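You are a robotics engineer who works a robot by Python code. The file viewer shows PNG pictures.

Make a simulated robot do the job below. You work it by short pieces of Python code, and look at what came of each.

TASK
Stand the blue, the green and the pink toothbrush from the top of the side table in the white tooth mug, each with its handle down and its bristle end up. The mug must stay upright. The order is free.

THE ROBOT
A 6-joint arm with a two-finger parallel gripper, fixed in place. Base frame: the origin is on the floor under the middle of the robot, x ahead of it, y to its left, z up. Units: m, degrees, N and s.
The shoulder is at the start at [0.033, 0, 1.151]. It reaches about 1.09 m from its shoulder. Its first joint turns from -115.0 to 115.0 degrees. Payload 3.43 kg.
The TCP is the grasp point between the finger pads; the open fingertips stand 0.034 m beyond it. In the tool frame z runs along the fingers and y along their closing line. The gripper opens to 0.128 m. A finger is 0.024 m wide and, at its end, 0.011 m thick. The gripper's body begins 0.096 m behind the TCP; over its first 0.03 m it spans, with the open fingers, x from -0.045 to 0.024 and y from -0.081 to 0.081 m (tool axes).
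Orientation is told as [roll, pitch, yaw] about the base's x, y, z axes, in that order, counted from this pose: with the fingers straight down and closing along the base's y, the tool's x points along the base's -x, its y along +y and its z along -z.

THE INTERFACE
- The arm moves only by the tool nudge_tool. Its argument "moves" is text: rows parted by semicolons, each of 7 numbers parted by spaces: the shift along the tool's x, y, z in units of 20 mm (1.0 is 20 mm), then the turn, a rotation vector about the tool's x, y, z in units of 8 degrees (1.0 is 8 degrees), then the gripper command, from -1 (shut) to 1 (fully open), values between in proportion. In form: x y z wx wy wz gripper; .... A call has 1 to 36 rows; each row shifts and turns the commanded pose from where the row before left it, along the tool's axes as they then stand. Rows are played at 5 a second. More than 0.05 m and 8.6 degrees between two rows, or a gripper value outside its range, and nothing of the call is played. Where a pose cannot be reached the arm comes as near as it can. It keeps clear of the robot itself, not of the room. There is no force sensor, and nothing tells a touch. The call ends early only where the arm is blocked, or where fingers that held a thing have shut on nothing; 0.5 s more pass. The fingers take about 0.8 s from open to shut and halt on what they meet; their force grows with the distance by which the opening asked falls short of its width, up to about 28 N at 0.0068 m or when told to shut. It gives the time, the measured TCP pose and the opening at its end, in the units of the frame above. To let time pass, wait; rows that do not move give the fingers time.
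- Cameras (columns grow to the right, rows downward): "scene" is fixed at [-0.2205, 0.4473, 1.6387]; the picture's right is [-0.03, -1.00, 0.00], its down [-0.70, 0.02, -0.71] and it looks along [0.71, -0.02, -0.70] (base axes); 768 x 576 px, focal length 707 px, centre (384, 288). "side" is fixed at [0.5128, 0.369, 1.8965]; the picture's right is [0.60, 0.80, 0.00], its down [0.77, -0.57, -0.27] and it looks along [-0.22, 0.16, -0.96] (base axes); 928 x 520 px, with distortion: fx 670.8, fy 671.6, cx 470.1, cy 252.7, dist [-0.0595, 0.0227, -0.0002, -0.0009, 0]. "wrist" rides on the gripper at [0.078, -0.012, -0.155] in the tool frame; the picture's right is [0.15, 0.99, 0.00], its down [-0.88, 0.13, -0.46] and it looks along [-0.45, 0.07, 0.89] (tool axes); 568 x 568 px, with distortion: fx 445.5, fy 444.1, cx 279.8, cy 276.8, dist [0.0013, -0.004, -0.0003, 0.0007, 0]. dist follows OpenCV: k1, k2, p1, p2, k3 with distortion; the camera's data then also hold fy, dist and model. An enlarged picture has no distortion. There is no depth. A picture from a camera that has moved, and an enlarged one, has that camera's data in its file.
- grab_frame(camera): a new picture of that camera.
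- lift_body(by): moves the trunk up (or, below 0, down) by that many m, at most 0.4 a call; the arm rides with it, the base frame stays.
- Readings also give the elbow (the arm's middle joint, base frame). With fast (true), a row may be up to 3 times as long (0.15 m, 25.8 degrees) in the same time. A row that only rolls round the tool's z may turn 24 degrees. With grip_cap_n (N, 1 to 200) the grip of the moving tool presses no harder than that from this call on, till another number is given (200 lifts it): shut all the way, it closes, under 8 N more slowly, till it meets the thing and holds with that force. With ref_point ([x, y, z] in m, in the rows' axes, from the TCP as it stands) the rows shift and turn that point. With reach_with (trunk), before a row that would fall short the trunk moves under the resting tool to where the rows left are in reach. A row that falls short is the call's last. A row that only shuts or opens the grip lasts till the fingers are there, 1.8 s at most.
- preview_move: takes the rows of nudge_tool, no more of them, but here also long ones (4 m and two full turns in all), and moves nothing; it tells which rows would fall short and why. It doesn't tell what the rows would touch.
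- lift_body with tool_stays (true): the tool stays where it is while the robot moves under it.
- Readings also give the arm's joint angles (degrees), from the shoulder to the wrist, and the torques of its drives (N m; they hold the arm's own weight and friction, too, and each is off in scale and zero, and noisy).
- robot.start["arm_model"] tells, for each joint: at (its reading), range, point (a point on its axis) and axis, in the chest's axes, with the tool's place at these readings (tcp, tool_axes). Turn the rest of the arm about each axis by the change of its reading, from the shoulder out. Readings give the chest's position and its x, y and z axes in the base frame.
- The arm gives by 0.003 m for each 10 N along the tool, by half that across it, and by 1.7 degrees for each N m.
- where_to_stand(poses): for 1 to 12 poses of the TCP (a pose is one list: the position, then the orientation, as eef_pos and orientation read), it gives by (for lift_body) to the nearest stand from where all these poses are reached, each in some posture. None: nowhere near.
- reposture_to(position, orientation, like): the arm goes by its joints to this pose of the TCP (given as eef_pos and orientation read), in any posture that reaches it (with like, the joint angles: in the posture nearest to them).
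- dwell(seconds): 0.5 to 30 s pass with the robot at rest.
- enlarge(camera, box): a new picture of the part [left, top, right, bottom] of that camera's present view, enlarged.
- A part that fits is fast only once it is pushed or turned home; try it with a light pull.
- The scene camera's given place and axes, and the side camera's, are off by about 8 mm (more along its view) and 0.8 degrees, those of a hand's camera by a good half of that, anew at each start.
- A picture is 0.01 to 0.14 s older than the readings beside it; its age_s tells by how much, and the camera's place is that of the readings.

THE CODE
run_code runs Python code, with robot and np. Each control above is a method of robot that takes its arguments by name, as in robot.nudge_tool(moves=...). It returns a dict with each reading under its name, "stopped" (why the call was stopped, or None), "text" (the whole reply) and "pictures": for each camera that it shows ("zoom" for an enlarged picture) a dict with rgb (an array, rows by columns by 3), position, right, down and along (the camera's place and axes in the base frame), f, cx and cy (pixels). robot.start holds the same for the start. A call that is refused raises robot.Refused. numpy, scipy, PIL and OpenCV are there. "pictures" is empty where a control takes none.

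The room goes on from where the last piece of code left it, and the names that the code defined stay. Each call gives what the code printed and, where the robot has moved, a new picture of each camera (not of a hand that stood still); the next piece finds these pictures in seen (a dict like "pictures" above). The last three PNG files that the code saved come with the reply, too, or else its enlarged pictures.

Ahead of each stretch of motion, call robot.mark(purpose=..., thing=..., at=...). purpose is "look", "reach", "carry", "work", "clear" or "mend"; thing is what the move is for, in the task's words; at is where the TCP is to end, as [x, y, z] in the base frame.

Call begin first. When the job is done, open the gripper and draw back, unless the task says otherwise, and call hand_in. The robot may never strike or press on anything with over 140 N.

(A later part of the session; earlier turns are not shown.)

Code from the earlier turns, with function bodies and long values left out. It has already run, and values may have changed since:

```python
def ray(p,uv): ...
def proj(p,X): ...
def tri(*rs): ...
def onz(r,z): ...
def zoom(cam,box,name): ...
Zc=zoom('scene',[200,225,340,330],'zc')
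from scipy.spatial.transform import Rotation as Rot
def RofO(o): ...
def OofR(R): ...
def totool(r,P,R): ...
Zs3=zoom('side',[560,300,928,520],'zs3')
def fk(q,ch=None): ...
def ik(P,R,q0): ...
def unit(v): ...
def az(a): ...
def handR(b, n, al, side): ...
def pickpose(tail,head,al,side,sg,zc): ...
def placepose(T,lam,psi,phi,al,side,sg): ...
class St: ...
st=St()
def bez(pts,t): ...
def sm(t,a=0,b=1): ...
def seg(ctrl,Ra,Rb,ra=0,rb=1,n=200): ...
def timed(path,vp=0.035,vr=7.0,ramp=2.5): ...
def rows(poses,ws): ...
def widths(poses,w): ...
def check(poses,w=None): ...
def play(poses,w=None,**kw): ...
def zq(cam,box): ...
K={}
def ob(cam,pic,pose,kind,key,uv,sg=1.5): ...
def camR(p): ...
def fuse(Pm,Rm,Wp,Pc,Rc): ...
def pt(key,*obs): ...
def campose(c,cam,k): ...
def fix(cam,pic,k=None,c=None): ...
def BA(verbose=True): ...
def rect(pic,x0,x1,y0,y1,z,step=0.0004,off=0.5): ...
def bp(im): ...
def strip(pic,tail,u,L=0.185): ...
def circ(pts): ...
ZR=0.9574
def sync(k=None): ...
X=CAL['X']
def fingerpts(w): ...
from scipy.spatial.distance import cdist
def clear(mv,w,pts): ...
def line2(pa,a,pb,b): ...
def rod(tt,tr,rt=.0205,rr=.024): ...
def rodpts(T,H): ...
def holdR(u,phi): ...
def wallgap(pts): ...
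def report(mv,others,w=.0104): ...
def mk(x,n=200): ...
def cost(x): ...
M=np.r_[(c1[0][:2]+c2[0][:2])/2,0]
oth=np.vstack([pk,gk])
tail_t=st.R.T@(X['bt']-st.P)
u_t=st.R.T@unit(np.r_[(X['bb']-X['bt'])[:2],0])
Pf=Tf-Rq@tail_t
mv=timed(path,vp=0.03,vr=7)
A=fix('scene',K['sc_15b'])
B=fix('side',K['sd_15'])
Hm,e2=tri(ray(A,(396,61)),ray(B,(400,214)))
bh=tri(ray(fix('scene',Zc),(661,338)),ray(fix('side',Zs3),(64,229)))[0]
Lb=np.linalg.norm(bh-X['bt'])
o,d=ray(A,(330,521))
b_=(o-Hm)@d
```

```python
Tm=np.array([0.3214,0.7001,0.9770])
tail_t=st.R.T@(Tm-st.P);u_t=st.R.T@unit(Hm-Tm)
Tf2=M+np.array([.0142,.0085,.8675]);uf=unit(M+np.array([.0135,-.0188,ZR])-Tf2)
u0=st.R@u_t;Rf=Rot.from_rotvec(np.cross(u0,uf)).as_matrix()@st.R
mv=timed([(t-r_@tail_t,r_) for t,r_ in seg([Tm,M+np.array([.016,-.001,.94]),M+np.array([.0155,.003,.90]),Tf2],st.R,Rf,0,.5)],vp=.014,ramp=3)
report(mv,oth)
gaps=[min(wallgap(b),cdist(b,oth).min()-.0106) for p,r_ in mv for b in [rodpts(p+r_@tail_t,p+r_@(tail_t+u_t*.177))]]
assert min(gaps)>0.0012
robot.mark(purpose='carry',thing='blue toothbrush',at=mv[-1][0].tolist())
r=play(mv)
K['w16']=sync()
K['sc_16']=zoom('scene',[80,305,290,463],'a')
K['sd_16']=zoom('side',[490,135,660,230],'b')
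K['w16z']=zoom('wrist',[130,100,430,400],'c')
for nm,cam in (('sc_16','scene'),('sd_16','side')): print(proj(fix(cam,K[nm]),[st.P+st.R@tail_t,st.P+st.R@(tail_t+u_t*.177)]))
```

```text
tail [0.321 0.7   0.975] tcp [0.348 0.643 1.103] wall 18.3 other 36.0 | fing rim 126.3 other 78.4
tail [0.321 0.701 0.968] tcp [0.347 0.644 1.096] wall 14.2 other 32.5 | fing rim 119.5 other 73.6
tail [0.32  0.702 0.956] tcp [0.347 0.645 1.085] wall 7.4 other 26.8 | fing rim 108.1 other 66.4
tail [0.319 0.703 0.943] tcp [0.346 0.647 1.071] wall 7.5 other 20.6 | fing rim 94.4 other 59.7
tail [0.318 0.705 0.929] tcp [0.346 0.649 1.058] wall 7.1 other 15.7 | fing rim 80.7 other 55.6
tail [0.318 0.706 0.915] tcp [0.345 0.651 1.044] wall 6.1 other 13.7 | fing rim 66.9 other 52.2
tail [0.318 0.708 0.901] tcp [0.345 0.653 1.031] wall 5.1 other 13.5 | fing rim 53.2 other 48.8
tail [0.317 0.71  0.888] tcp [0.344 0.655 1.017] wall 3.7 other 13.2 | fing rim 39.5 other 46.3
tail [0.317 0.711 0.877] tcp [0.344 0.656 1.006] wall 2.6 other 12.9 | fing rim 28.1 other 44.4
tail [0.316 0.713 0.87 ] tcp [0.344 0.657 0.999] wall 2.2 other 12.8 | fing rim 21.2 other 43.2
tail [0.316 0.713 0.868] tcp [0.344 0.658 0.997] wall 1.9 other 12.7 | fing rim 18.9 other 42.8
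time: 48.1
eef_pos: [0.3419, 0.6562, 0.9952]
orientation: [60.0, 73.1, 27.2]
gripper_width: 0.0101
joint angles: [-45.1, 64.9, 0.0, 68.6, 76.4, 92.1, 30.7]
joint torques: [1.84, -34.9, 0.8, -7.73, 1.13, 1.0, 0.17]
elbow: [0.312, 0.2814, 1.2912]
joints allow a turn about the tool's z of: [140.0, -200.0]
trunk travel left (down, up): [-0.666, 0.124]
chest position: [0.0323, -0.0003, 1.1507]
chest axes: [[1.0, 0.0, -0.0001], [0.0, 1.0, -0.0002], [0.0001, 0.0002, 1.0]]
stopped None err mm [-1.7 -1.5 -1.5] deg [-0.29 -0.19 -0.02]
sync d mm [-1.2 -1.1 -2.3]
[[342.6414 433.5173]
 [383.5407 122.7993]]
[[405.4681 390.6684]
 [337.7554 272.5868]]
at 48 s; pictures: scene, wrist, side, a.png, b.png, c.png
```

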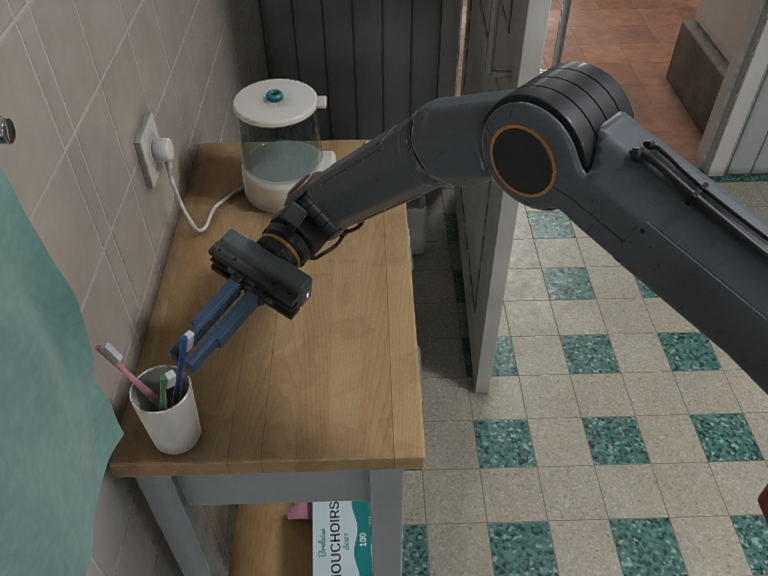

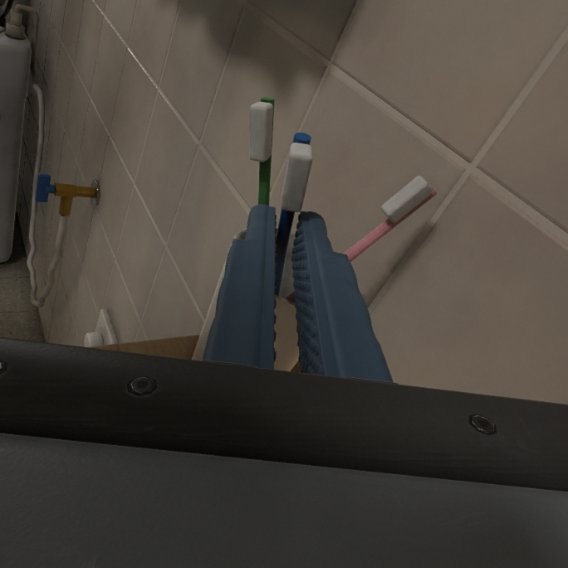

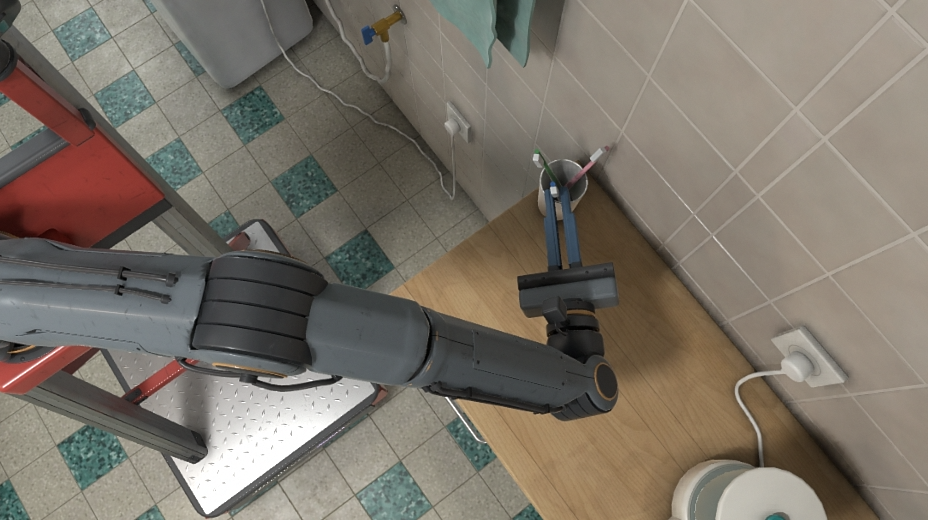

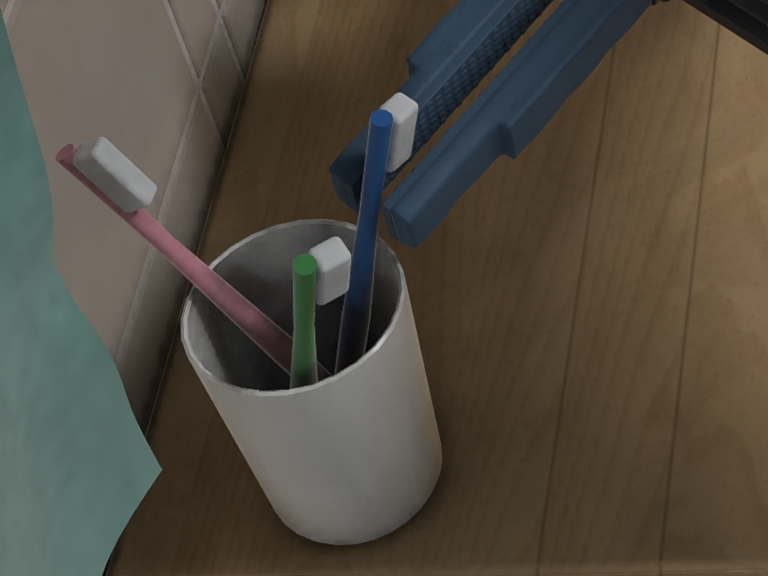

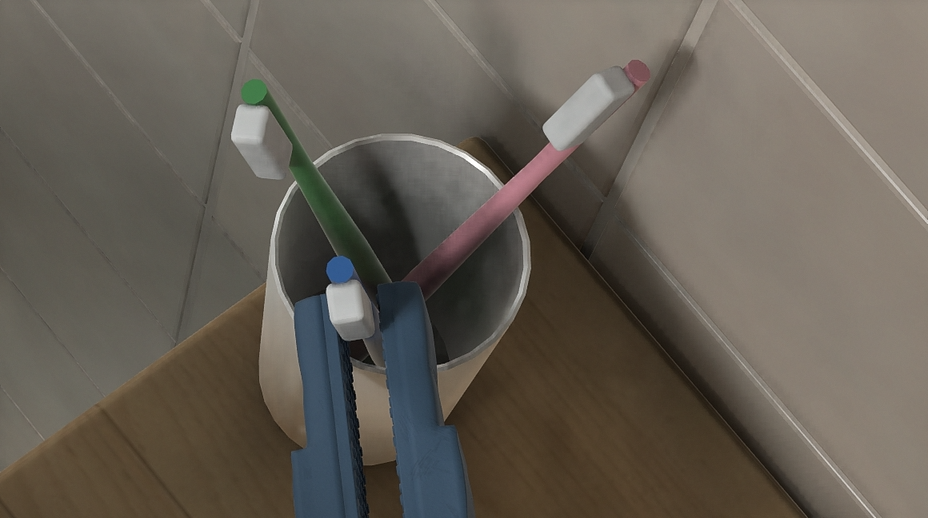

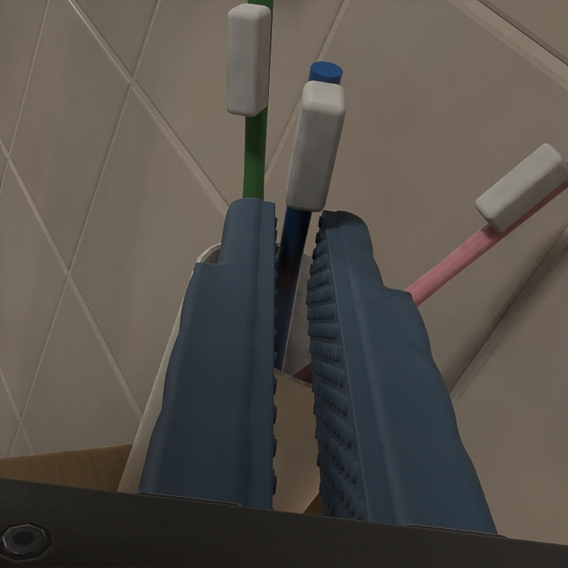

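```python
Hm,e=tri(ray(fix('scene',K['sc_16']),(381,119)),ray(fix('side',K['sd_16']),(340,269)));print(Hm,e,'tail',Hm-st.R@u_t*.177-M)
robot.mark(purpose='clear',thing='blue toothbrush',at=st.P.tolist())
r=play([(st.P,st.R)],0.036)
K['sc_17']=zoom('scene',[80,305,290,463],'a')
K['sd_17']=zoom('side',[490,135,660,230],'b')
```

```text
[0.3137 0.6611 1.0362] [1.815975057725711e-05, 1.815975057722189e-05] tail [0.0134 0.0071 0.8666]
time: 49.1
eef_pos: [0.3419, 0.6563, 0.9951]
orientation: [59.8, 73.1, 27.1]
gripper_width: 0.0359
joint angles: [-45.1, 65.0, 0.0, 68.6, 76.4, 92.1, 30.7]
joint torques: [1.77, -34.11, 1.03, -8.03, 1.07, 1.06, 0.19]
elbow: [0.312, 0.2814, 1.2912]
joints allow a turn about the tool's z of: [140.0, -200.0]
trunk travel left (down, up): [-0.666, 0.124]
chest position: [0.0323, -0.0003, 1.1507]
chest axes: [[1.0, 0.0, 0.0], [0.0, 1.0, -0.0002], [0.0, 0.0002, 1.0]]
stopped None err mm [-0.5 -0.3  0.8] deg [-0.03 -0.    0.05]
at 49 s; pictures: scene, wrist, side, a.png, b.png
```

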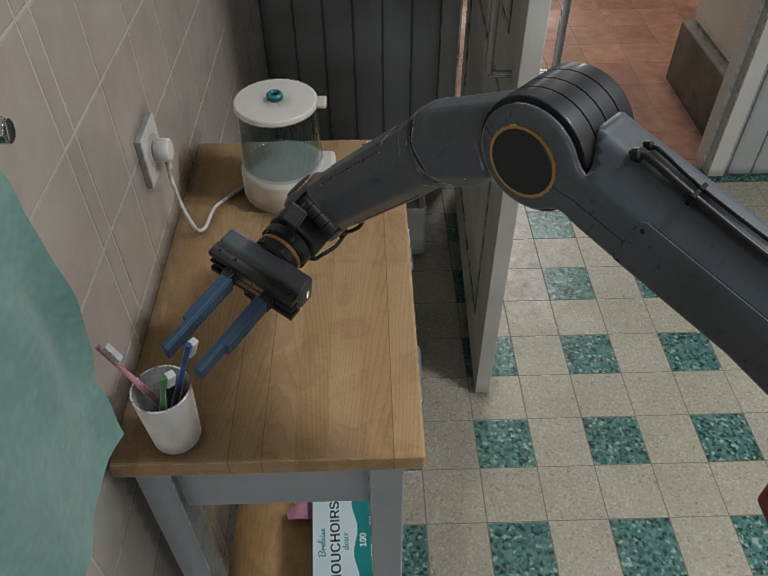

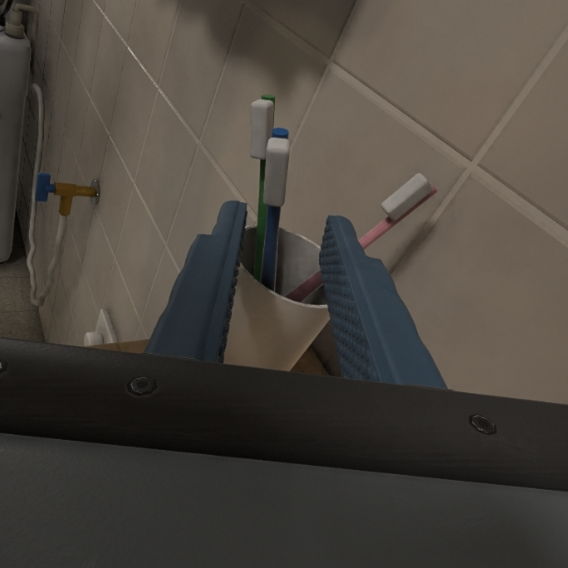

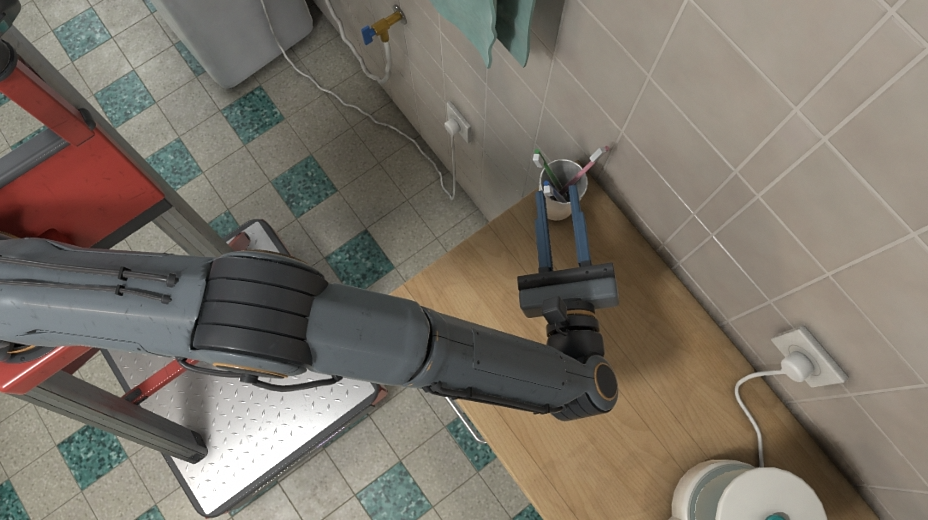

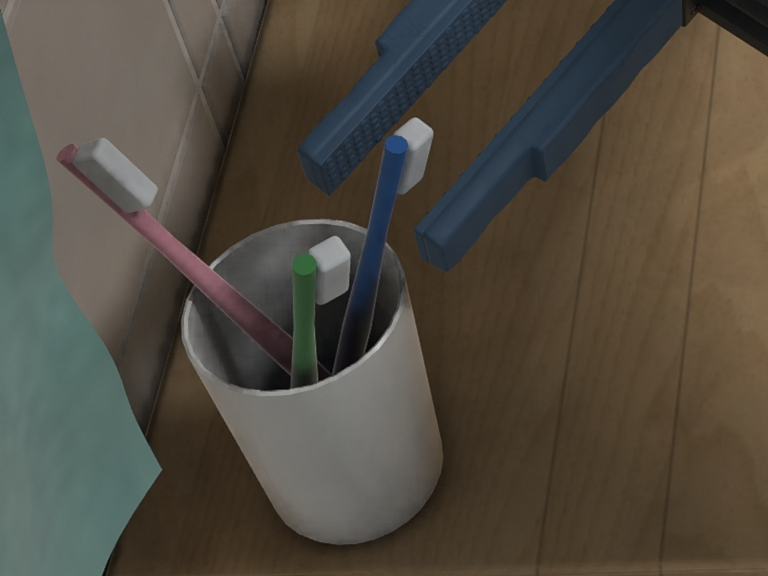

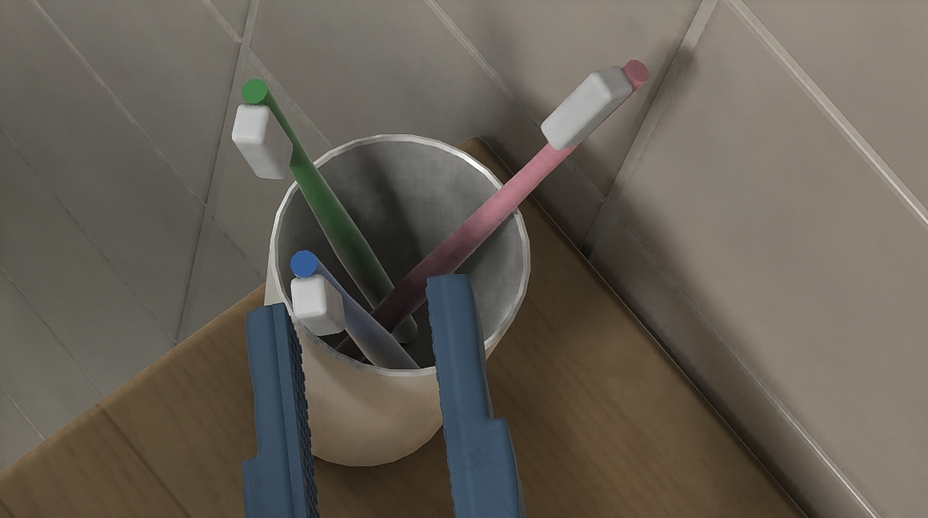

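```python
Pe=np.array([0.42,0.53,1.07])
mv=timed(seg([st.P,st.P-st.R[:,2]*.08,Pe],st.R,st.R),vp=.03)
check(mv)
robot.mark(purpose='clear',thing='white tooth mug',at=Pe.tolist())
n=len(mv)
r=play(mv,[.036+(.128-.036)*np.clip((i-1)/4,0,1) for i in range(n)],grip_cap_n=200)
K['sc_18']=zoom('scene',[80,305,290,463],'a')
K['sd_18']=zoom('side',[490,135,660,230],'b')
```

```text
9 rows; q end [-33.  56.   0.  76.  68. 101.  30.] min [-45.  56.   0.  68.  68.  92.  30.] max [-33.  65.   0.  76.  76. 101.  31.] step [1.9 2.3 0.  2.3 1.3 1.6 0.4]
every row is in reach
time: 51.4
eef_pos: [0.4212, 0.5298, 1.073]
orientation: [60.0, 73.2, 27.1]
gripper_width: 0.128
joint angles: [-33.4, 55.2, 0.0, 76.3, 68.5, 100.9, 30.0]
joint torques: [1.39, -31.7, 1.03, -8.15, 0.97, 1.12, 0.24]
elbow: [0.3398, 0.2039, 1.3551]
joints allow a turn about the tool's z of: [140.0, -200.0]
trunk travel left (down, up): [-0.666, 0.124]
chest position: [0.0323, -0.0004, 1.1507]
chest axes: [[1.0, 0.0, 0.0], [0.0, 1.0, -0.0001], [0.0, 0.0001, 1.0]]
stopped None err mm [ 1.2 -0.2  3. ] deg [-0.02  0.11 -0.14]
at 51 s; pictures: scene, wrist, side, a.png, b.png
```

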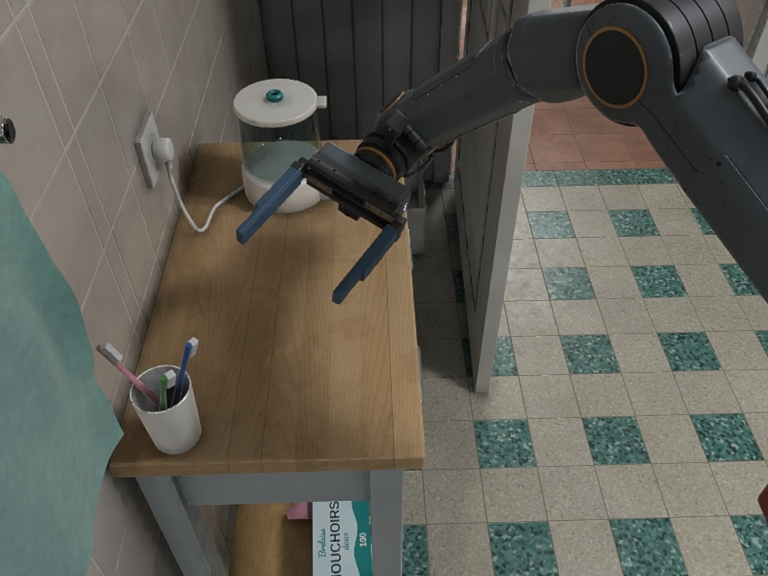

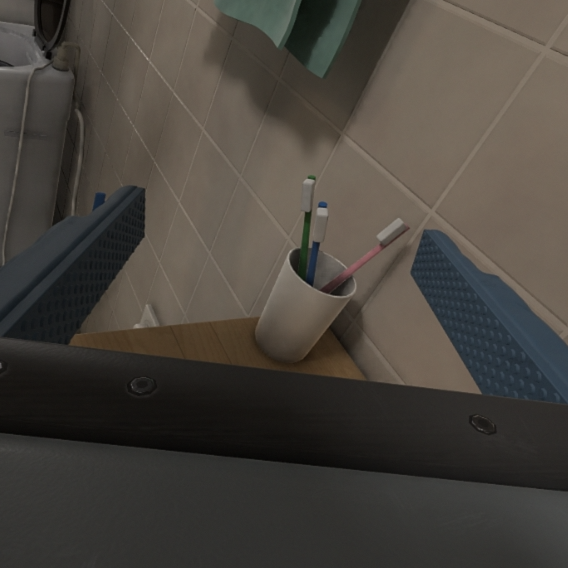

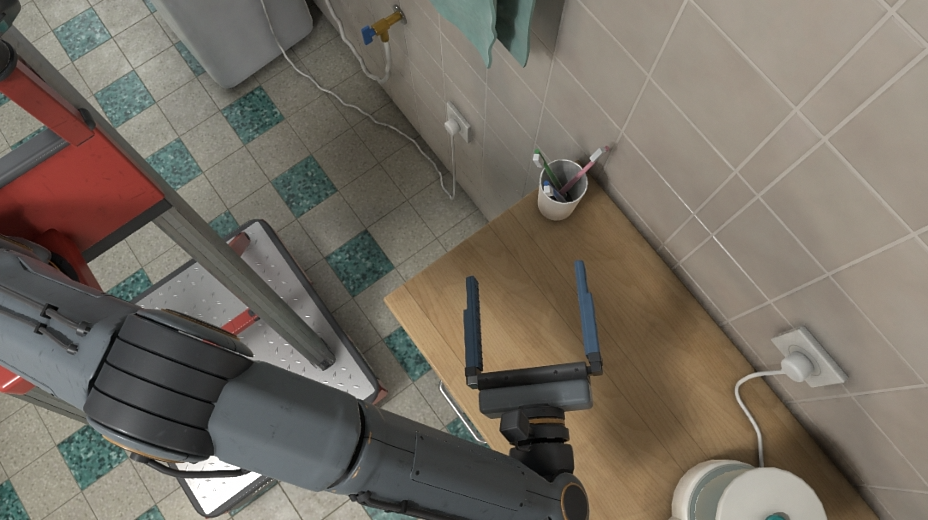

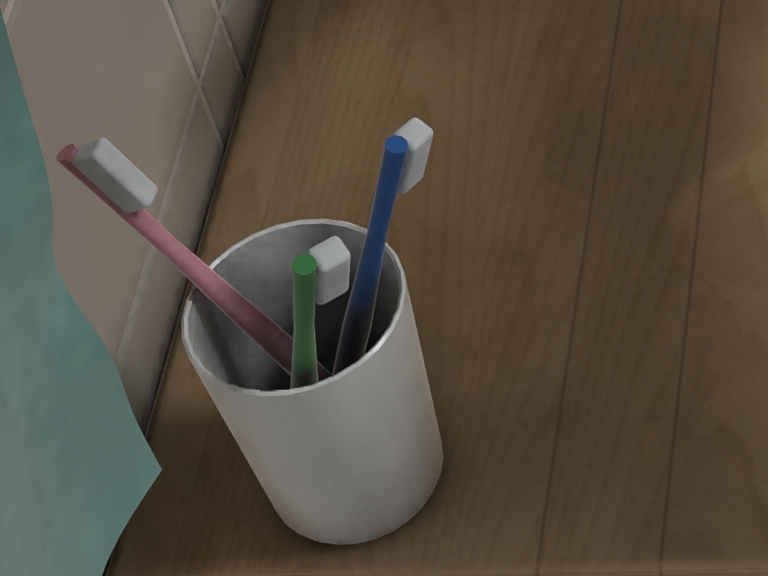

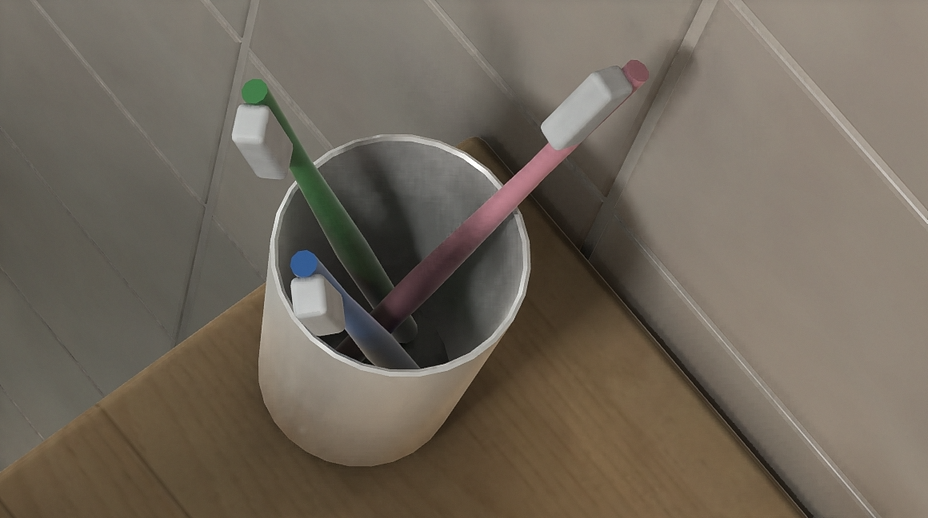

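Request:
hand_in()

```text
Handed in.
```

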